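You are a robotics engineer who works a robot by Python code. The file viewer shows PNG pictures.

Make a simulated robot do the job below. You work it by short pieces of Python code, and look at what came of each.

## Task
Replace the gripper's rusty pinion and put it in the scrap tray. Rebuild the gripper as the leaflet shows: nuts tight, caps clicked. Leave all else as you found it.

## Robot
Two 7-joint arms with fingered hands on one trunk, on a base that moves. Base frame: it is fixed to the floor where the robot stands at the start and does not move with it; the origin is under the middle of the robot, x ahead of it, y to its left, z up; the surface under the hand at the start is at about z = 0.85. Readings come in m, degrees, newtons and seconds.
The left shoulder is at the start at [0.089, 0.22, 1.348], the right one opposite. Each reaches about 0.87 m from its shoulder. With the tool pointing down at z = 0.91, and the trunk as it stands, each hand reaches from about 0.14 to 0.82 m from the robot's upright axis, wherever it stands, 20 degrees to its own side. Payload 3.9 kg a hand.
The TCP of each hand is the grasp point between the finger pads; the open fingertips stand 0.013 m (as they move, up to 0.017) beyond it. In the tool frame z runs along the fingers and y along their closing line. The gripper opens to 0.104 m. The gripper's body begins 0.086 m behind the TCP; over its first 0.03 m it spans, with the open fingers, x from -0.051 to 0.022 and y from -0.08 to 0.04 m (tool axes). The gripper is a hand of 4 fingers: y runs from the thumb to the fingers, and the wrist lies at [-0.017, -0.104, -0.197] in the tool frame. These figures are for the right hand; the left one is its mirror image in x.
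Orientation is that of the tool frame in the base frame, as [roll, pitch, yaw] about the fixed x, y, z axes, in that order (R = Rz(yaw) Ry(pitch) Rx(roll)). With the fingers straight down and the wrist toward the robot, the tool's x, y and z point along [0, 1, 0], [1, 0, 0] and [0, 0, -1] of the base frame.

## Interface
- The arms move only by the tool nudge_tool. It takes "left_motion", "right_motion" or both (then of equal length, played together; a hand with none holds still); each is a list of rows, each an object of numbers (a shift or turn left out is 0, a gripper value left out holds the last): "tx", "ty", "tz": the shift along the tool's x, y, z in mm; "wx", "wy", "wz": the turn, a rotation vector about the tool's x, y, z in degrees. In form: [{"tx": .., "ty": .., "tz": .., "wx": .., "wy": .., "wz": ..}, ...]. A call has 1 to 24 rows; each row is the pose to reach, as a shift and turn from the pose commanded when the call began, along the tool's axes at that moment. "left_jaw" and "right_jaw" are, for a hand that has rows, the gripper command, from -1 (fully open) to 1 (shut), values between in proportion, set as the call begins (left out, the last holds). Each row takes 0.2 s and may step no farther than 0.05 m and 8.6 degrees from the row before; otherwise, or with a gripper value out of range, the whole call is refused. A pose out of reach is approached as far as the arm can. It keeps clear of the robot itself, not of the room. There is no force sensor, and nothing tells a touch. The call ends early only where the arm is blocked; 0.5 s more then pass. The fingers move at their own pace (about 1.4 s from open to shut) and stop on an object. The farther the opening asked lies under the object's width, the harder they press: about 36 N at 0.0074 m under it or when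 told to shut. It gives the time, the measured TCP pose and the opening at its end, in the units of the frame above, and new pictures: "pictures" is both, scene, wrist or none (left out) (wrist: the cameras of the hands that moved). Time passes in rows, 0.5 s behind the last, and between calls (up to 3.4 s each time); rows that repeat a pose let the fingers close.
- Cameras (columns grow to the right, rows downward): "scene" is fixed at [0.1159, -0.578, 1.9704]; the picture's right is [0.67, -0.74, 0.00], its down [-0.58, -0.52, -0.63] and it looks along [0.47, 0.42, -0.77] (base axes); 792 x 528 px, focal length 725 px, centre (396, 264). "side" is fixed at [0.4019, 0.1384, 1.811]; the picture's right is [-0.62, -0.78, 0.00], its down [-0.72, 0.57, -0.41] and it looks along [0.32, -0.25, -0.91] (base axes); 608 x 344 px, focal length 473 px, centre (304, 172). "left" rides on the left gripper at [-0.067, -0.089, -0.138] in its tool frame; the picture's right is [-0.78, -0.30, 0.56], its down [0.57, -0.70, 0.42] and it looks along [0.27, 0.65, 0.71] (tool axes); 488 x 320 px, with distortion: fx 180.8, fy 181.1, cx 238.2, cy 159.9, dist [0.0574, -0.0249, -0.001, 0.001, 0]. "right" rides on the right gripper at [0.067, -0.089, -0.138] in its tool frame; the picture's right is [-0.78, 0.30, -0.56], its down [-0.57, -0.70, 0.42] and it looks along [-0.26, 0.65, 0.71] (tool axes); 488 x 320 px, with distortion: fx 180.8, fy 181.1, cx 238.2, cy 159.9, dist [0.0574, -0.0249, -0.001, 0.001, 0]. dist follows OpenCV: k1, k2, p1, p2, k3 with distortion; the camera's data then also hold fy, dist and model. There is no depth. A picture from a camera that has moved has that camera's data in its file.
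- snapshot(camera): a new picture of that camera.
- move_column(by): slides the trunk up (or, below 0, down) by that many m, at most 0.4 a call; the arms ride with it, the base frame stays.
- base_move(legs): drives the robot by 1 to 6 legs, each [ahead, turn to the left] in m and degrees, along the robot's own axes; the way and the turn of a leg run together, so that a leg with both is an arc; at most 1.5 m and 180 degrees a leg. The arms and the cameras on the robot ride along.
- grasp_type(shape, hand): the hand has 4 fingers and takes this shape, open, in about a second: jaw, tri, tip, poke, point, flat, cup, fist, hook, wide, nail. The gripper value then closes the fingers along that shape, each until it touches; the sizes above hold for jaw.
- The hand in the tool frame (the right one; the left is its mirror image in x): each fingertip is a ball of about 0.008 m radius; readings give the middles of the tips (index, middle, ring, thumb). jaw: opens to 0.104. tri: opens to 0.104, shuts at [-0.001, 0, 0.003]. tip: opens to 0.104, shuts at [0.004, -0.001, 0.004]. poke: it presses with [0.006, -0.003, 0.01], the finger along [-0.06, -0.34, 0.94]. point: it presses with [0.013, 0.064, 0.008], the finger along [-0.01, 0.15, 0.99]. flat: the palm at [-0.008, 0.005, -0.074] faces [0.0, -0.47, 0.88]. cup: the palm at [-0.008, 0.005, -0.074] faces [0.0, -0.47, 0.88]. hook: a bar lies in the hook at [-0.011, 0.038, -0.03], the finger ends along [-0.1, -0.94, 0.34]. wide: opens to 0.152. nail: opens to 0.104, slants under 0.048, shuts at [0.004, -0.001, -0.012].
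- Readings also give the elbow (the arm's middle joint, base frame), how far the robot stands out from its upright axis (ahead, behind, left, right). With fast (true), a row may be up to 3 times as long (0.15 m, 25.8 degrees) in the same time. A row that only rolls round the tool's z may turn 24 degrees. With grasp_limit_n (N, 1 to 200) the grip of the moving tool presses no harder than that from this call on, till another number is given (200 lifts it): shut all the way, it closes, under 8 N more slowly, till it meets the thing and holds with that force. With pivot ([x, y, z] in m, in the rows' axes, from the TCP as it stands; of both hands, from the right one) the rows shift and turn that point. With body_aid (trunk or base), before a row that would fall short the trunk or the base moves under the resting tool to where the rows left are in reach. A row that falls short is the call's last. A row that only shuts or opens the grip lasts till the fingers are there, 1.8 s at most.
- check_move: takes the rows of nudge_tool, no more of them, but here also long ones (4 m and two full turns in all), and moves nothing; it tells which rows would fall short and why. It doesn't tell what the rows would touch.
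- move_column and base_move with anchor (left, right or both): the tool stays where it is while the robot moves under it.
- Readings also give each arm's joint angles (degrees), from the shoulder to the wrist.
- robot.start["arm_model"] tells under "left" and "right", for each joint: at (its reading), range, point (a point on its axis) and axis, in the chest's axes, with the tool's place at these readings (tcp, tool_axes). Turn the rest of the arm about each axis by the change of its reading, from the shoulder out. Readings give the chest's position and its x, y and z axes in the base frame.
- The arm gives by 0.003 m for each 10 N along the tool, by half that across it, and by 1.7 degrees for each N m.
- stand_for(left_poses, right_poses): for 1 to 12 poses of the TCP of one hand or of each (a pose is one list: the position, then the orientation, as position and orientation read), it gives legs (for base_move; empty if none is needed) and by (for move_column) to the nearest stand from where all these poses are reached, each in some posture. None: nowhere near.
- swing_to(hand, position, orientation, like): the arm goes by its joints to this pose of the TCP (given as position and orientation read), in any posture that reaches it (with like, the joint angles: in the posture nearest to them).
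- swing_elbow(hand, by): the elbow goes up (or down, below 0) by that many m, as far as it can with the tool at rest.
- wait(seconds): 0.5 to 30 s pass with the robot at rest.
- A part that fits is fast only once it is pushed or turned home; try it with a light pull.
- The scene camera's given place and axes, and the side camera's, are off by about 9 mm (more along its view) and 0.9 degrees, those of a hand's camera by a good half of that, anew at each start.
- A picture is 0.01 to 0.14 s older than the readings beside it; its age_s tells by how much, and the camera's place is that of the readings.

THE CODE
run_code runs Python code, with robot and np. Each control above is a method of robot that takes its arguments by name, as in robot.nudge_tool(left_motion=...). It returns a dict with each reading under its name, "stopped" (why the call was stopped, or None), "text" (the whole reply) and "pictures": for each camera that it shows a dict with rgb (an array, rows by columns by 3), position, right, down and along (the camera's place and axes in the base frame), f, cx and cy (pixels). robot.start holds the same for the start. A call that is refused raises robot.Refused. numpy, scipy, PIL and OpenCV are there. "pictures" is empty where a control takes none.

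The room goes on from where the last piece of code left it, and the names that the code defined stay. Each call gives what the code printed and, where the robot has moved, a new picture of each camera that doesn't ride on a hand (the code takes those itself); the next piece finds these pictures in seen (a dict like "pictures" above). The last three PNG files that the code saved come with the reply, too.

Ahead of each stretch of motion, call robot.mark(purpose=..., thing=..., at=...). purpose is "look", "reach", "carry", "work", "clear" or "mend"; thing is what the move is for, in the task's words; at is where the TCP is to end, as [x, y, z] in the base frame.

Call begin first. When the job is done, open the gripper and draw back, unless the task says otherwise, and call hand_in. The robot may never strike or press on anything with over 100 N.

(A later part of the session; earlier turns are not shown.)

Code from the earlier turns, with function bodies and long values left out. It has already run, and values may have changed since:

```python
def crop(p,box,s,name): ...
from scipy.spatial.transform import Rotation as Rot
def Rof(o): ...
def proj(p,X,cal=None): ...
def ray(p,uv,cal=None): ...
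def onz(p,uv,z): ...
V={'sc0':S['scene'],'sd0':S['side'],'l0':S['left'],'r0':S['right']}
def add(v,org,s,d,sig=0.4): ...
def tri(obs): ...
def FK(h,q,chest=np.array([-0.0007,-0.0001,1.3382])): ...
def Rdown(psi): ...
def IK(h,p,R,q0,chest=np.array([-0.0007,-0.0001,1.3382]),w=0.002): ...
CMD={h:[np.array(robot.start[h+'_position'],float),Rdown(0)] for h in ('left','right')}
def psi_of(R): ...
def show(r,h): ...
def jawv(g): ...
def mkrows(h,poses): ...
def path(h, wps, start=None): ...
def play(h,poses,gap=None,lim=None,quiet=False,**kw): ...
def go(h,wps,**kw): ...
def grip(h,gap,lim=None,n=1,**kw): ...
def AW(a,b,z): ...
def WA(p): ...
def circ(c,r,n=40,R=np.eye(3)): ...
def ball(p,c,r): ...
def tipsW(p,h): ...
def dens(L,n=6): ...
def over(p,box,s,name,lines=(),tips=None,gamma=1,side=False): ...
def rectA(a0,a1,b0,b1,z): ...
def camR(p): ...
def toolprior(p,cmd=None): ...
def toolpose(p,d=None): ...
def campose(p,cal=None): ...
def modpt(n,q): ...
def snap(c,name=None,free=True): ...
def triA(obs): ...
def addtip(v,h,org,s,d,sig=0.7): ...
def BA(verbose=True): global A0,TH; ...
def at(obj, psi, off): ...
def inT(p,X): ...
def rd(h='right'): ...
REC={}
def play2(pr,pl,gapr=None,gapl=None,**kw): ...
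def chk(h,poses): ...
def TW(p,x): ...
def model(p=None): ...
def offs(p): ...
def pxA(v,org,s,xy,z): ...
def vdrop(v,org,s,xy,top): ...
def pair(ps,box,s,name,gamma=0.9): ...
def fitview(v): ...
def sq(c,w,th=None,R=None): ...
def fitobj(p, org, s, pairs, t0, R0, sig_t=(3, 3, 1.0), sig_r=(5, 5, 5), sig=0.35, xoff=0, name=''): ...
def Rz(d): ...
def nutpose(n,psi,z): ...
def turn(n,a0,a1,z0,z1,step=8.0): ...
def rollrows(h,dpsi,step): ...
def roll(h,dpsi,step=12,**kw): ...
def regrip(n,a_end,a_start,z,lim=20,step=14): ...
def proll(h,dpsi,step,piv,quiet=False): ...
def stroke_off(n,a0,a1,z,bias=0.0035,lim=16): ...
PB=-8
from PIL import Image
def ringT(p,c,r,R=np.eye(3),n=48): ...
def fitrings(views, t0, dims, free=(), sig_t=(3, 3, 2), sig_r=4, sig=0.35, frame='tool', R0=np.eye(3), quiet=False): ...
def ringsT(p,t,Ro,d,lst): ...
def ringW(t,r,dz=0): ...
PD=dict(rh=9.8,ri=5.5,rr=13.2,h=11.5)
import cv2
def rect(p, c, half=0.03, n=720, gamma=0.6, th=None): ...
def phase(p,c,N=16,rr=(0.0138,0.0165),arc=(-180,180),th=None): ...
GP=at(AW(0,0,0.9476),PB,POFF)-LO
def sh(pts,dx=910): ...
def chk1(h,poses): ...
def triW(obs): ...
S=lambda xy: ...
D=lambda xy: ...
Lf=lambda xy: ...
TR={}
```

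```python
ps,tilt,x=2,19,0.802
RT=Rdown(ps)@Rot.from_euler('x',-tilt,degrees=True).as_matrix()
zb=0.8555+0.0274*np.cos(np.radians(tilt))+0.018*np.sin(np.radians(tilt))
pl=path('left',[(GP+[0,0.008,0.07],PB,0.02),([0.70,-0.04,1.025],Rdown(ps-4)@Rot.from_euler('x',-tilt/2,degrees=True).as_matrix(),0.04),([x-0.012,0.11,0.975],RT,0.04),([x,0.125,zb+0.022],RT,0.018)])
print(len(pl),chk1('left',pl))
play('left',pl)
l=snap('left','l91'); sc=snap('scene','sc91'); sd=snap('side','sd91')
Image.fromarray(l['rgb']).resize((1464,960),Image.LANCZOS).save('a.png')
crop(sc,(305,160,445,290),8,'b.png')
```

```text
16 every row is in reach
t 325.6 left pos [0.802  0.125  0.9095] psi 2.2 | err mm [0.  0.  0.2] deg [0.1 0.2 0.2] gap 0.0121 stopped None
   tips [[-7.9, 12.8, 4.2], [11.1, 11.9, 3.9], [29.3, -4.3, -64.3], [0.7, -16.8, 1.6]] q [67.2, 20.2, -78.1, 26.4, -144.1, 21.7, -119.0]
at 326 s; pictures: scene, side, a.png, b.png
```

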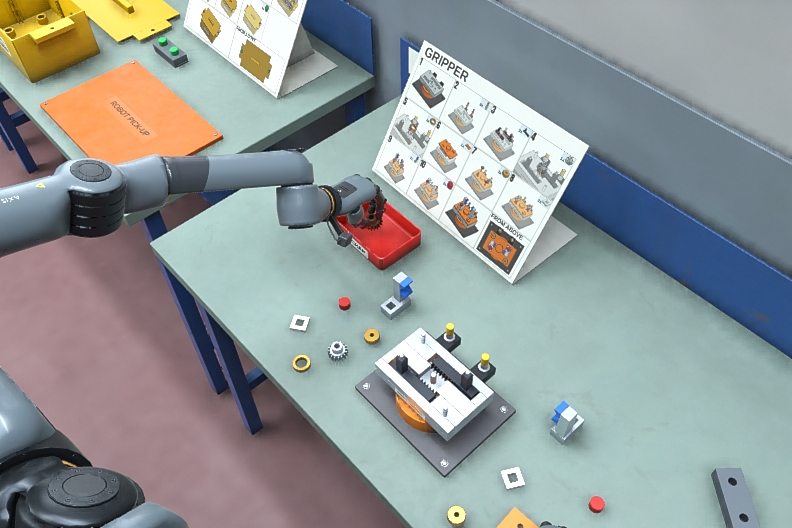

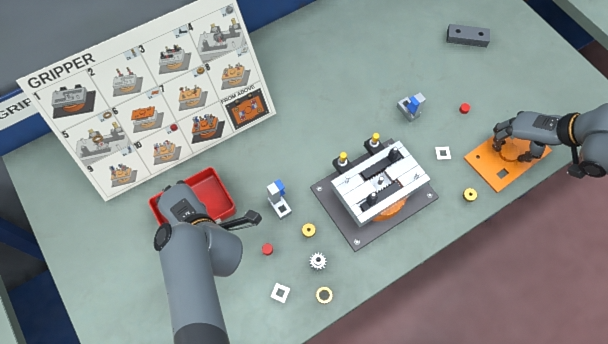

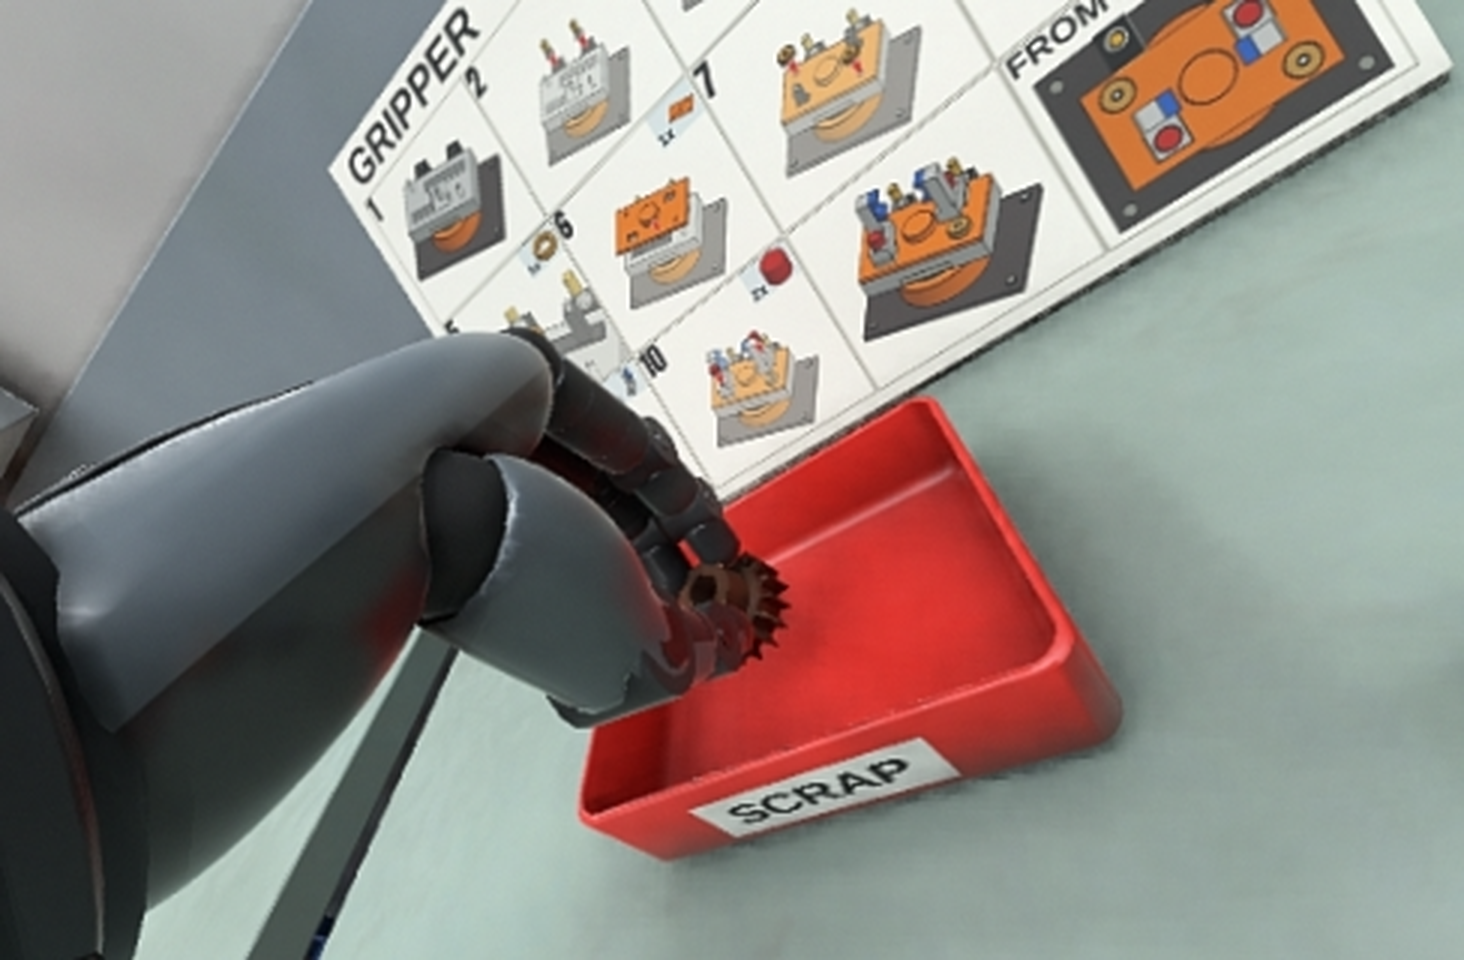

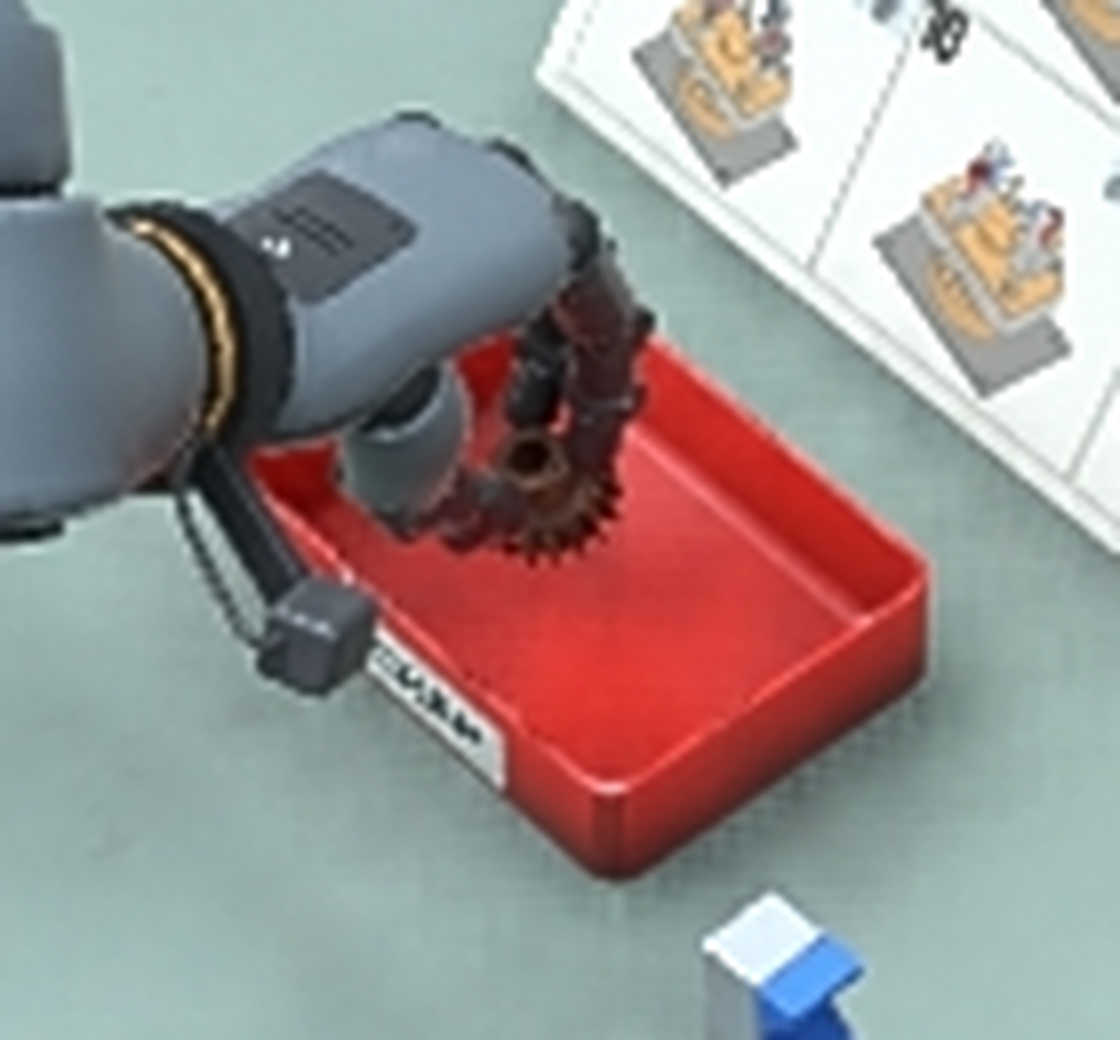

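```python
l=V['l91']
k1=triW([('l91',(0,0),3,(582,728)),('sc91',(305,160),8,(402,538))]); print(k1,inT(l,k1))
k2=triW([('l91',(0,0),3,(715,676)),('sc91',(305,160),8,(458,548))]); print(k2,inT(l,k2))
for n,xy,a in [('NL',(580,818),(98,380)),('NR',(1074,645),(560,795)),('FR',(935,393),(965,512))]: print(n,triW([('l91',(0,0),3,xy),S(a)]))
print('floorFR',triW([('l91',(0,0),3,(952,470)),D((733,158))]))
```

```text
[0.7138 0.0888 0.9773] [-33.3 -62.6 -93.3]
[0.7672 0.1205 0.9103] [ -3.5 -32.6 -12.3]
NL [0.7632 0.1902 0.892 ]
NR [0.7459 0.0489 0.8908]
FR [0.8479 0.0346 0.8914]
floorFR [0.8448 0.0429 0.8585]
at 326 s; pictures: none, as the robot has not moved
```

```python
G=np.array([0.805,0.123,zb+0.0022])
pl=path('left',[(G+[0,0,0.006],RT,0.007),(G,RT,0.003)])
c=chk1('left',pl); print(c)
if 'every' not in c:
    G[0]=0.802; pl=path('left',[(G+[0,0,0.006],RT,0.007),(G,RT,0.003)]); print(chk1('left',pl))
play('left',pl)
robot.mark(purpose='clear',thing='rusty pinion',at=[0.79,0.12,0.94])
grip('left',0.024)
l=snap('left','l92'); sc=snap('scene','sc92')
Image.fromarray(l['rgb']).resize((1464,960),Image.LANCZOS).save('a.png')
crop(sc,(305,160,445,290),8,'b.png')
```

```text
every row is in reach
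t 327.4 left pos [0.8048 0.1224 0.8887] psi 1.8 | err mm [-0.2 -0.6 -0.8] deg [-0.   0.  -0.2] gap 0.0122 stopped None
   tips [[-7.9, 12.8, 4.2], [11.1, 11.9, 3.9], [29.3, -4.3, -64.3], [0.7, -16.8, 1.6]] q [65.7, 11.0, -68.0, 8.5, -138.0, 13.3, -136.9]
t 328.6 left pos [0.8049 0.1219 0.8889] psi 1.9 | err mm [-0.1 -1.1 -0.6] deg [-0.   0.  -0.1] gap 0.0227 stopped None
   tips [[-7.8, 19.4, 4.9], [11.0, 19.8, 4.6], [29.7, -6.6, -56.4], [0.0, -19.9, 3.5]] q [65.8, 9.4, -66.4, 5.2, -135.1, 11.8, -141.5]
at 329 s; pictures: scene, side, a.png, b.png
```

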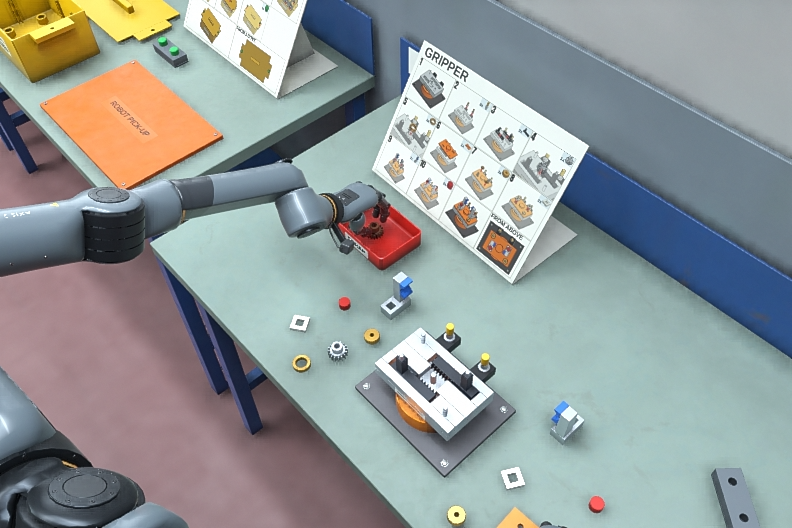

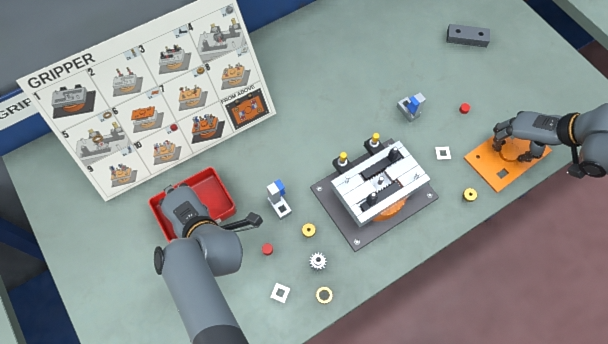

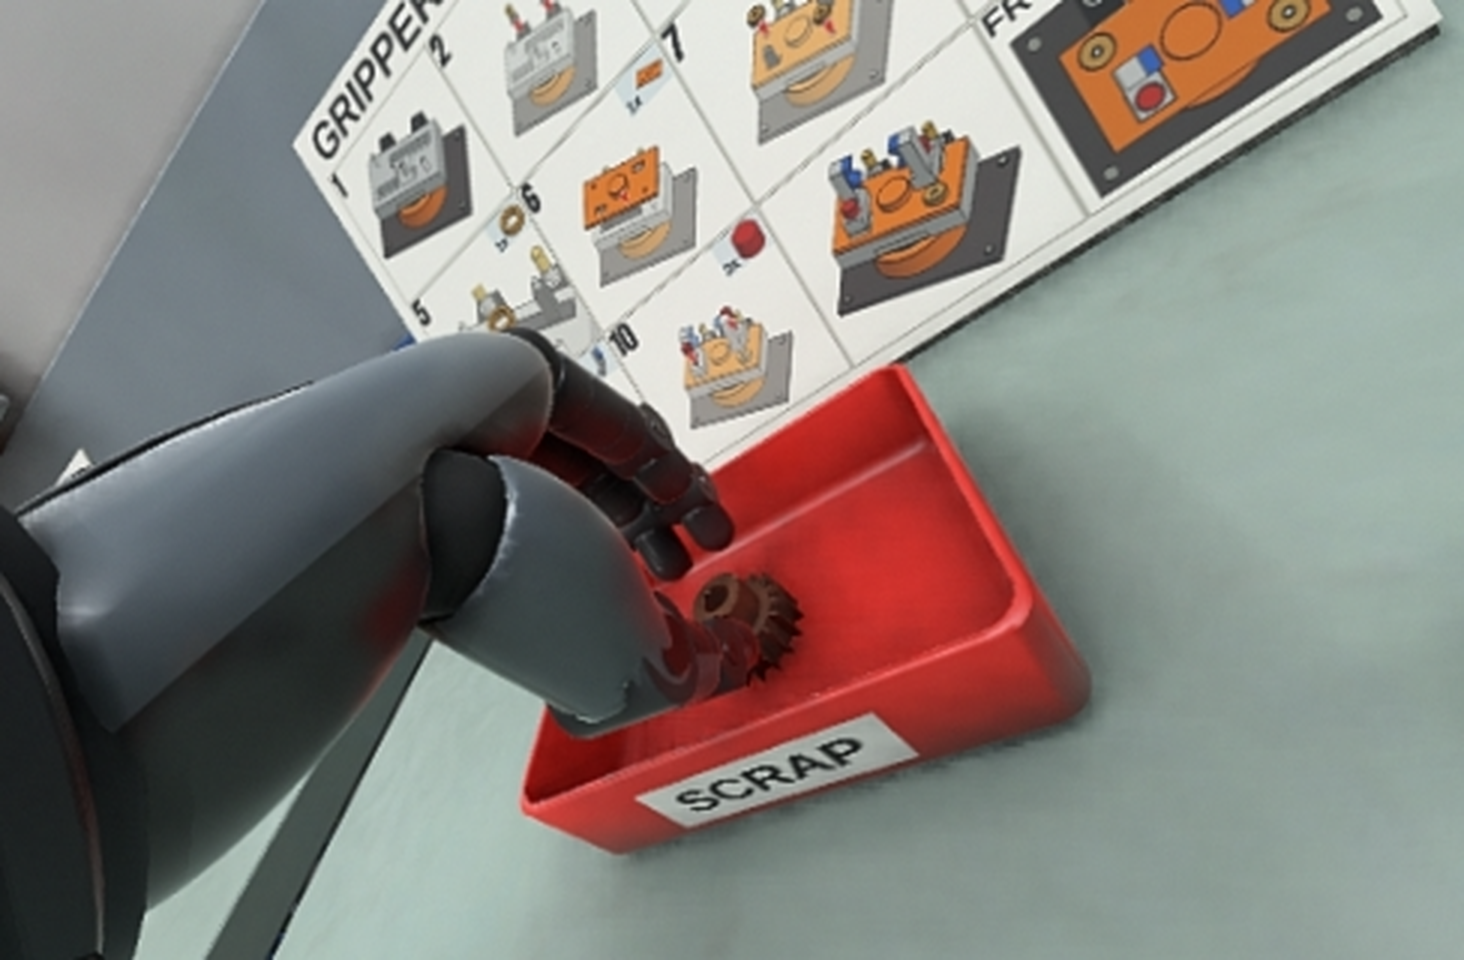

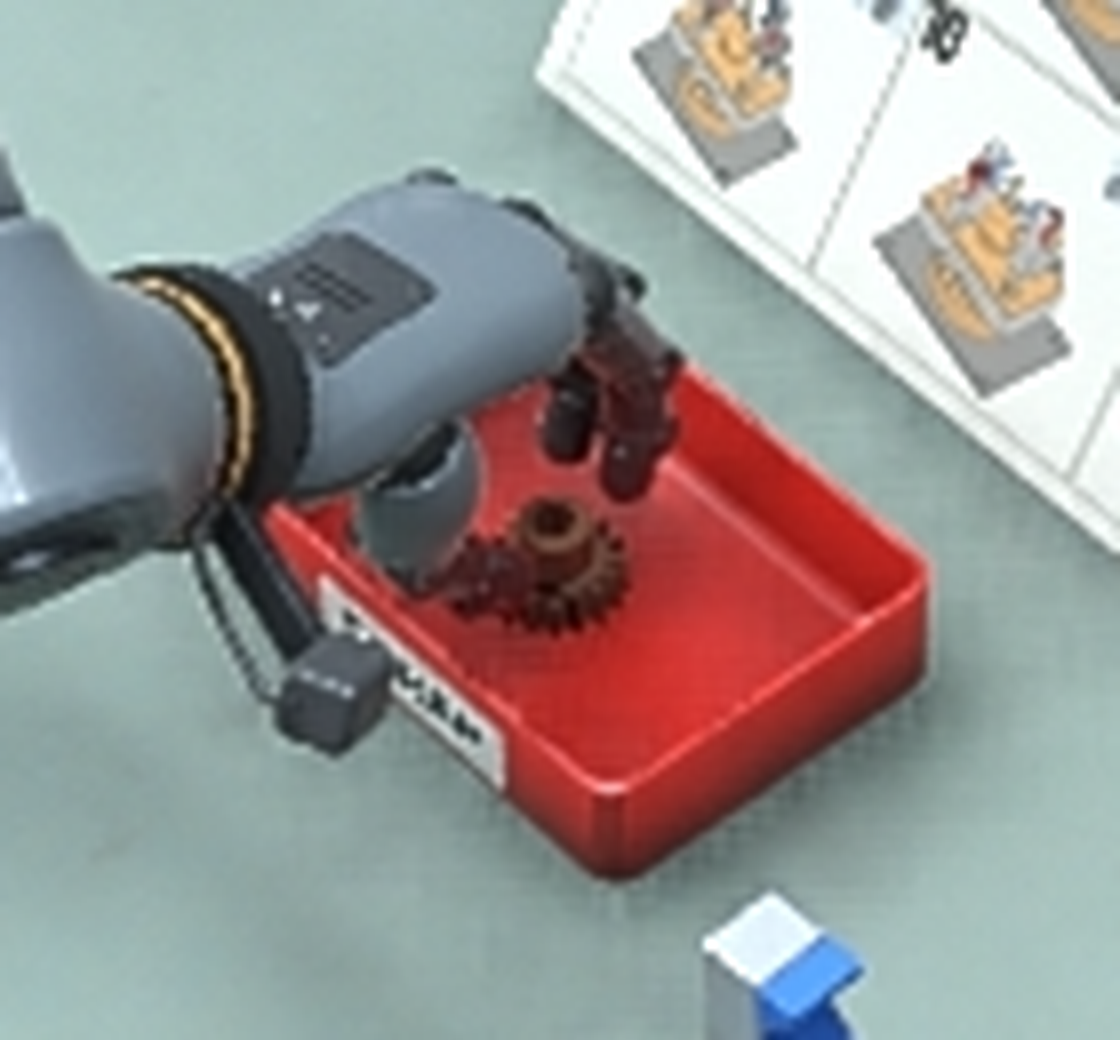

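```python
PN2=6.8
POFF=np.array([0.0012,0.0002,0])
NP=np.array([0.5570,-0.0163,0.8748])
GN=at(NP+[0,0,0.0026],PN2,POFF)-np.array([0.0006,0.0005,0.0])
robot.mark(purpose='reach',thing='new pinion',at=[float(x) for x in GN])
pl=path('left',[(G+[-0.004,0,0.024],RT,0.012),(G+[-0.025,-0.005,0.07],RT,0.025),(GN+[0.04,0.025,0.085],PN2,0.045),(GN+[0.003,0.002,0.045],PN2,0.022),(GN+[0,0,0.02],PN2,0.009)])
print(len(pl),chk1('left',pl))
play('left',pl[:4],quiet=True)
play('left',pl[4:],gap=0.032)
l=snap('left','l93'); sc=snap('scene','sc93'); sd=snap('side','sd93')
Image.fromarray(l['rgb']).resize((1952,1280),Image.LANCZOS).save('a.png')
t2=NP*1000
over(l,(215,160,290,230),13,'b.png',[ringW(t2,9.8),ringW(t2,5.5),ringW(t2,13.2,11.5),ringW(t2,18,11.5)],side=True,gamma=0.8,tips='left')
c=AW(0,0,0.9325)
Image.fromarray(np.hstack([rect(V[v],c,half=0.035,n=700,gamma=0.8) for v in('sc93','sd93')])).save('c.png')
```

```text
17 every row is in reach
t 333.0 left pos [ 0.5571 -0.0198  0.8975] psi 6.5 | err mm [ 0.8 -1.8  0.1] deg [ 0.1 -0.1 -0.3] gap 0.0304 stopped None
   tips [[-9.2, 22.4, 4.8], [11.5, 24.2, 3.8], [30.5, -7.0, -54.2], [0.0, -24.2, 2.9]] q [75.1, 28.2, -93.8, 81.7, -139.3, 62.7, -84.1]
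at 333 s; pictures: scene, side, a.png, b.png, c.png
```

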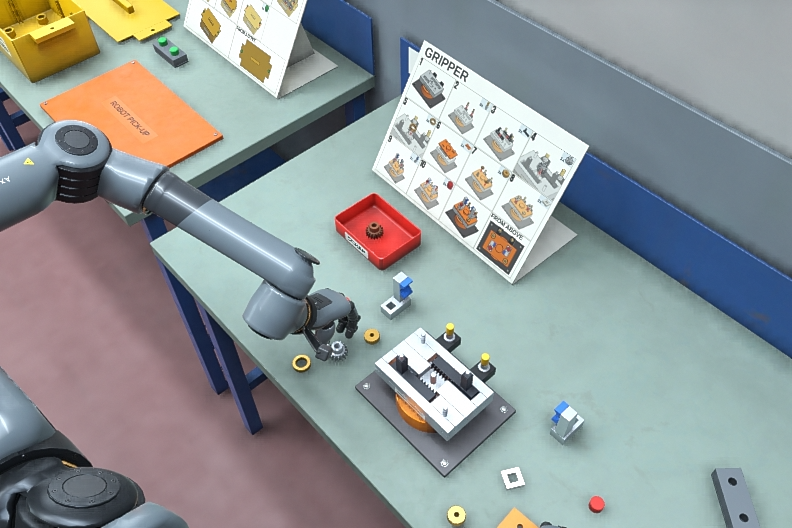

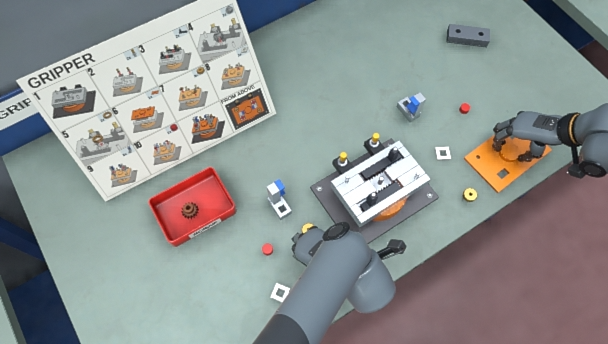

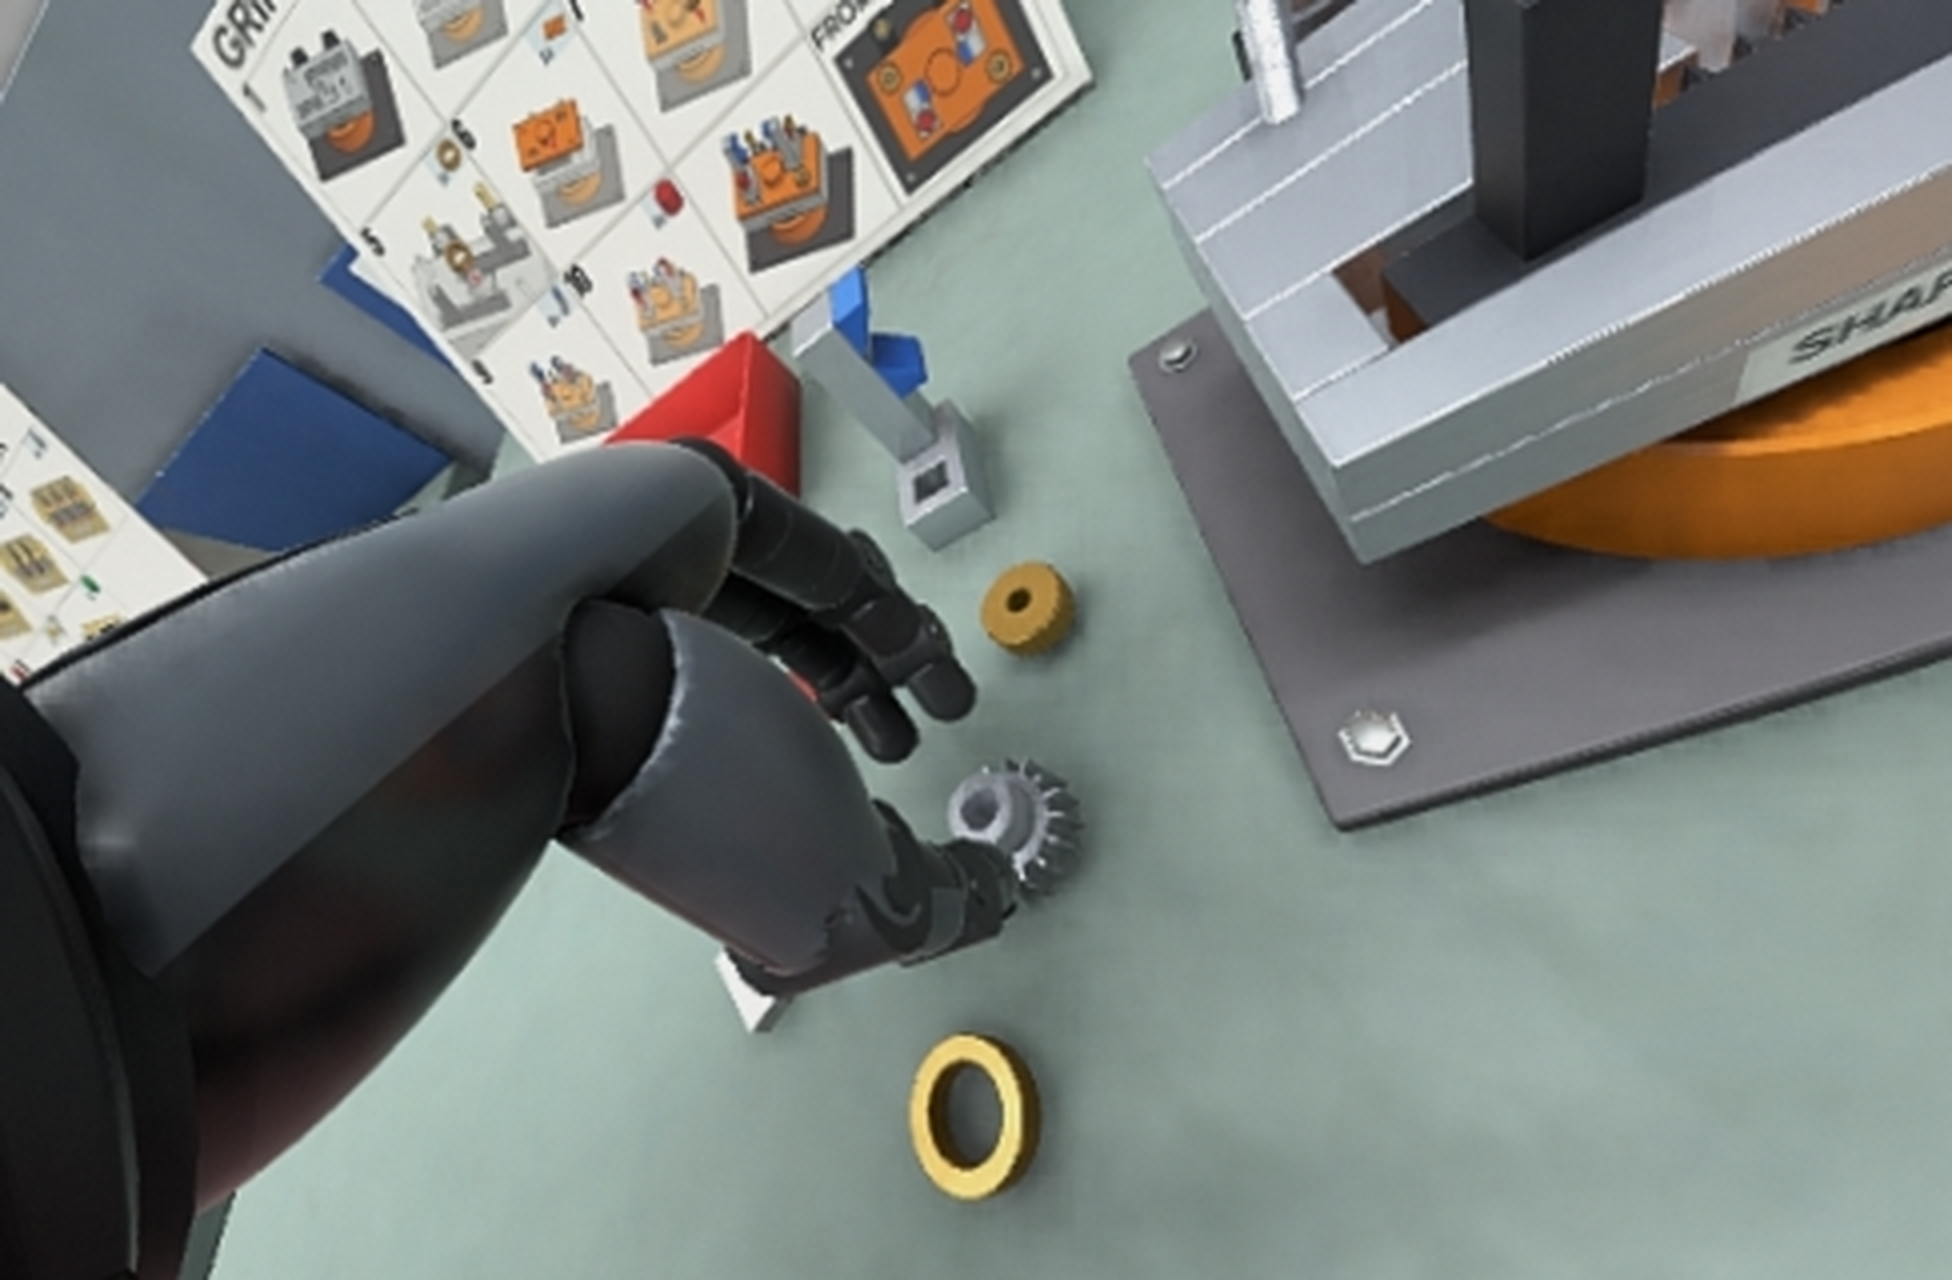

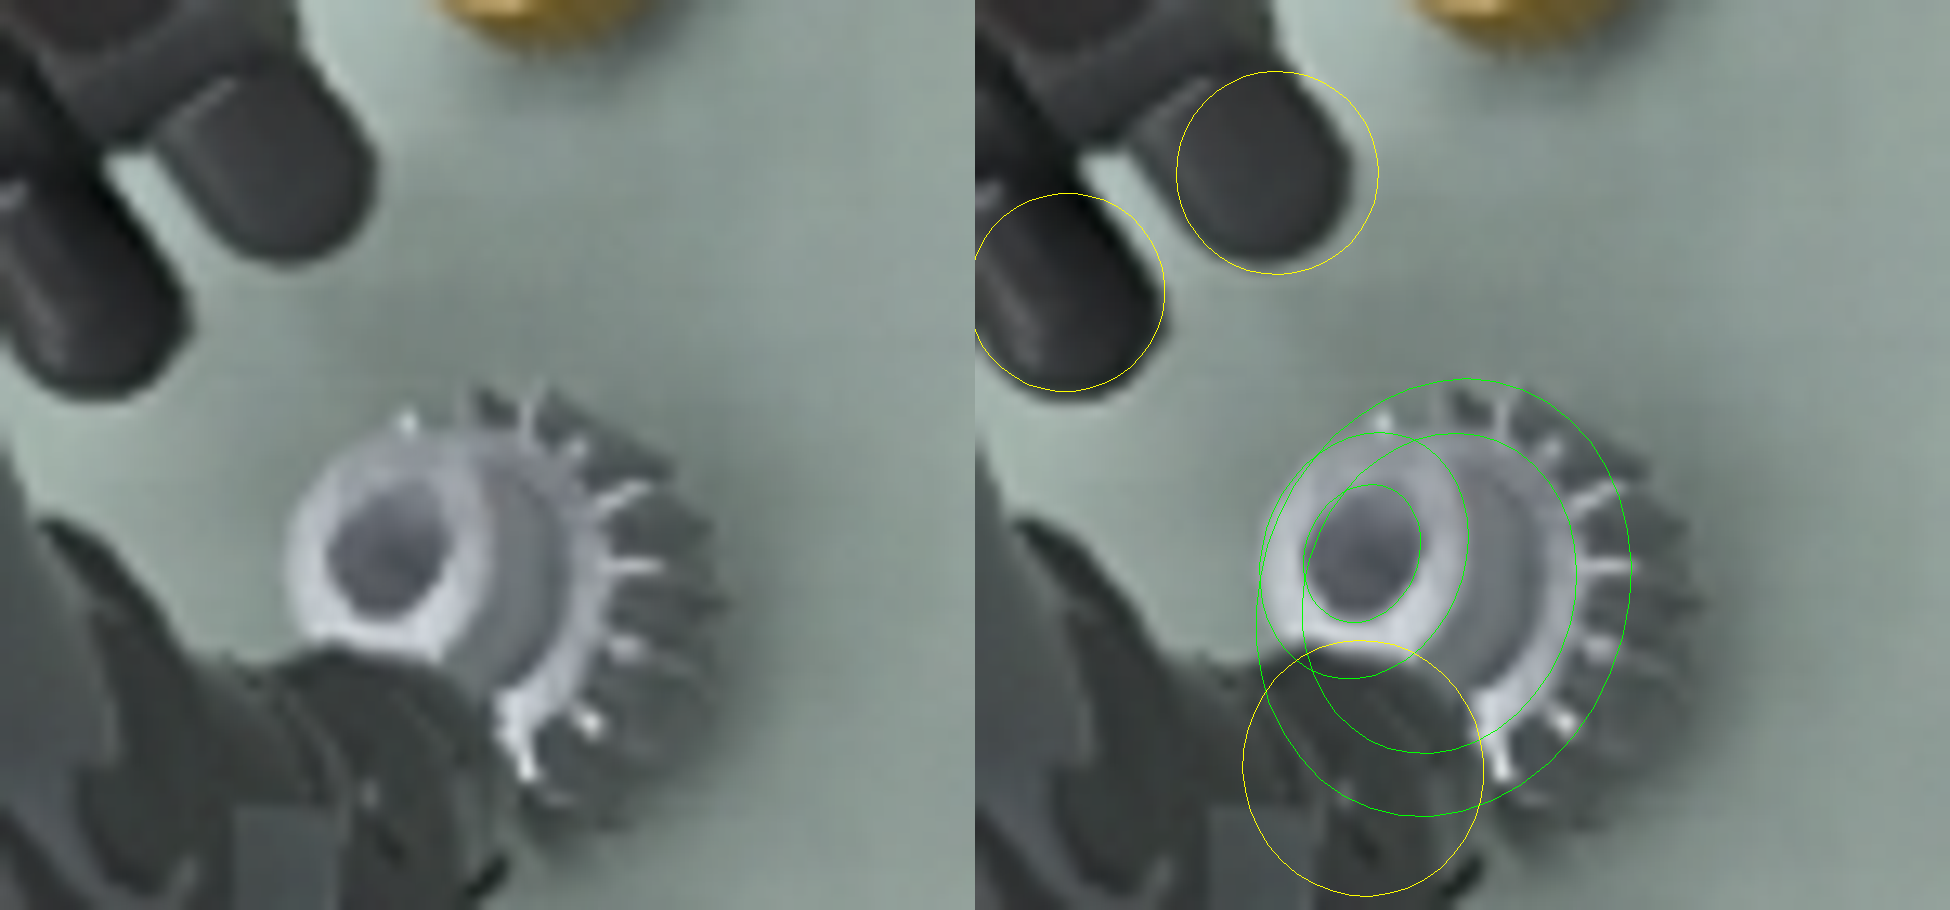

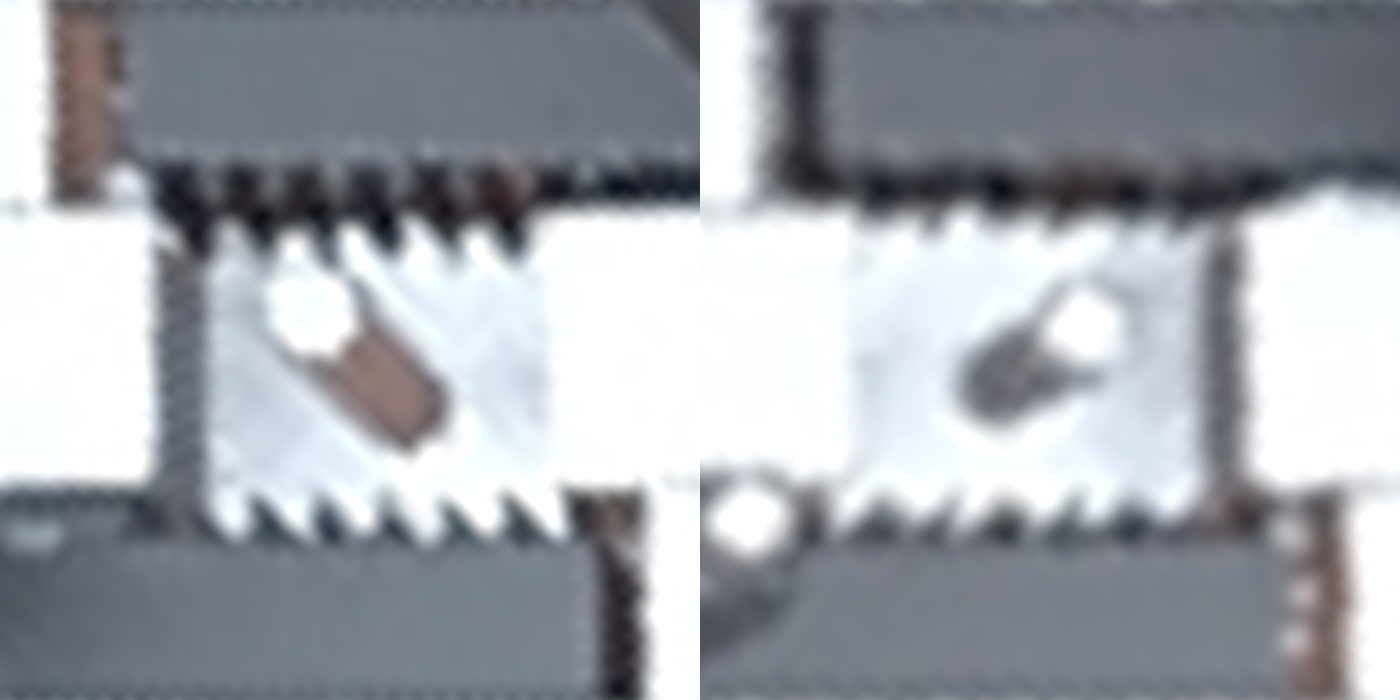

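```python
l=V['l93']
add('l93',(0,0),4,dict(bFL=(1129,357),bNL=(1340,825),tNL=(1375,738),tFL=(1177,354),lfBR=(1097,82),lfTL=(190,45)),0.5)
add('l93',(215,160),13,dict(pin=(387,550)))
fitview('l93'); print(offs(l)*1000, inT(l,NP))
cs=[('rh','0',[(400,430),(470,460),(493,540),(470,625),(285,570),(320,480)]),('ri','0',[(405,480),(450,540),(380,620),(326,565)]),('rh','h',[(562,570),(545,650),(540,490)]),('rr','h',[(607,590),(575,675),(585,490)])]
t,Ro,d=fitrings([(l,(215,160),13,cs)],inT(l,NP),PD,sig_t=(2,2,0.5),sig_r=0.01)
cn=TW(l,t+[0,0,11.5]); print(cn,phase(l,cn,arc=(-170,-10)))
def shift(a,b,box):
    A=cv2.cvtColor(a['rgb'],cv2.COLOR_RGB2GRAY).astype(np.float32); B=cv2.cvtColor(b['rgb'],cv2.COLOR_RGB2GRAY).astype(np.float32)
    x0,y0,x1,y1=box; T=A[y0:y1,x0:x1]; W=np.array([[1,0,x0],[0,1,y0]],np.float32)
    cc,W=cv2.findTransformECC(T,B,W,cv2.MOTION_TRANSLATION,(3,100,1e-5),None,1); return np.round([W[0,2]-x0,W[1,2]-y0],2),round(cc,3)
for nm,P in [('L',AW(-0.0277,0.046,0.965)),('R',AW(0.027,-0.0465,0.965))]:
    for a,b in [('sc77','sc93'),('sd77','sd93')]:
        u,v=proj(V[a],P).astype(int); print(nm,a,shift(V[a],V[b],(u-6,v-7,u+7,v+7)), 'per mm b',np.round(proj(V[a],P+AW(0,0.001,0)-AW(0,0,0))-proj(V[a],P),2))
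```

```text
l93 d [ 0.   0.4 -0.2] [-0.03  0.01  0.01] rms 0.70
[-0.0637 -0.6537 -0.1845] [ 2.3  1.  22.4]
t [ 2.26  0.98 22.31] tilt [-0. -0.] {'rh': 9.8, 'ri': 5.5, 'rr': 13.2, 'h': 11.5} sd [0.2 0.3 0.5 0.  0. ] rms px 0.22
[ 0.557  -0.0163  0.8634] (9.5, 0.45)
L sc77 (array([-0.03, -0.03]), 0.999) per mm b [-0.42 -0.39]
L sd77 (array([0.04, 0.07]), 0.99) per mm b [-0.43  0.27]
R sc77 (array([ 0.02, -0.04]), 0.996) per mm b [-0.46 -0.41]
R sd77 (array([-0.05,  0.02]), 0.999) per mm b [-0.41  0.25]
at 333 s; pictures: none, as the robot has not moved
```

```python
p0,R0=CMD['left']
GN=p0+R0@np.array([0.00106,0.0008,0.0197]); print(GN)
go('left',[(GN+[0,0,0.005],PN2,0.005),(GN,PN2,0.0025)],quiet=True)
l=snap('left','l94')
grip('left',0,lim=7)
l=snap('left','l95')
REC['npin_tab']=(GN.copy(),Rdown(PN2))
robot.mark(purpose='carry',thing='new pinion',at=[float(x) for x in GP])
go('left',[(GN+[0,0,0.006],PN2,0.003),(GN+[0,0,0.03],PN2,0.008)])
l=snap('left','l96'); sc=snap('scene','sc96')
pair([V['l94'],V['l95']],(215,165,285,235),13,'a.png',0.7)
pair([V['l90'],V['l96']],(215,165,285,235),13,'b.png',0.7)
u,v=proj(sc,CMD['left'][0]).astype(int); crop(sc,(u-25,v-20,u+25,v+30),18,'c.png'); print(u,v)
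```

```text
[ 0.557  -0.0169  0.8777]
t 335.5 left pos [ 0.5574 -0.0168  0.8772] psi 7.0 | err mm [ 0.4  0.1 -0.5] deg [-0.1 -0.1  0.2] gap 0.0131 stopped None
   tips [[-7.6, 13.9, 3.7], [10.7, 12.1, 4.2], [29.9, -6.9, -55.2], [0.3, -17.0, 3.7]] q [73.4, 26.4, -94.6, 78.7, -140.7, 61.4, -83.4]
t 336.9 left pos [ 0.5568 -0.017   0.9067] psi 7.0 | err mm [-0.2 -0.1 -1. ] deg [-0.1 -0.1  0.2] gap 0.011 stopped None
   tips [[-7.6, 13.9, 3.7], [10.3, 10.4, 4.7], [29.8, -4.6, -63.6], [-0.4, -15.9, 2.8]] q [76.1, 29.2, -93.5, 82.8, -138.3, 63.5, -84.1]
335 335
at 337 s; pictures: scene, side, a.png, b.png, c.png
```

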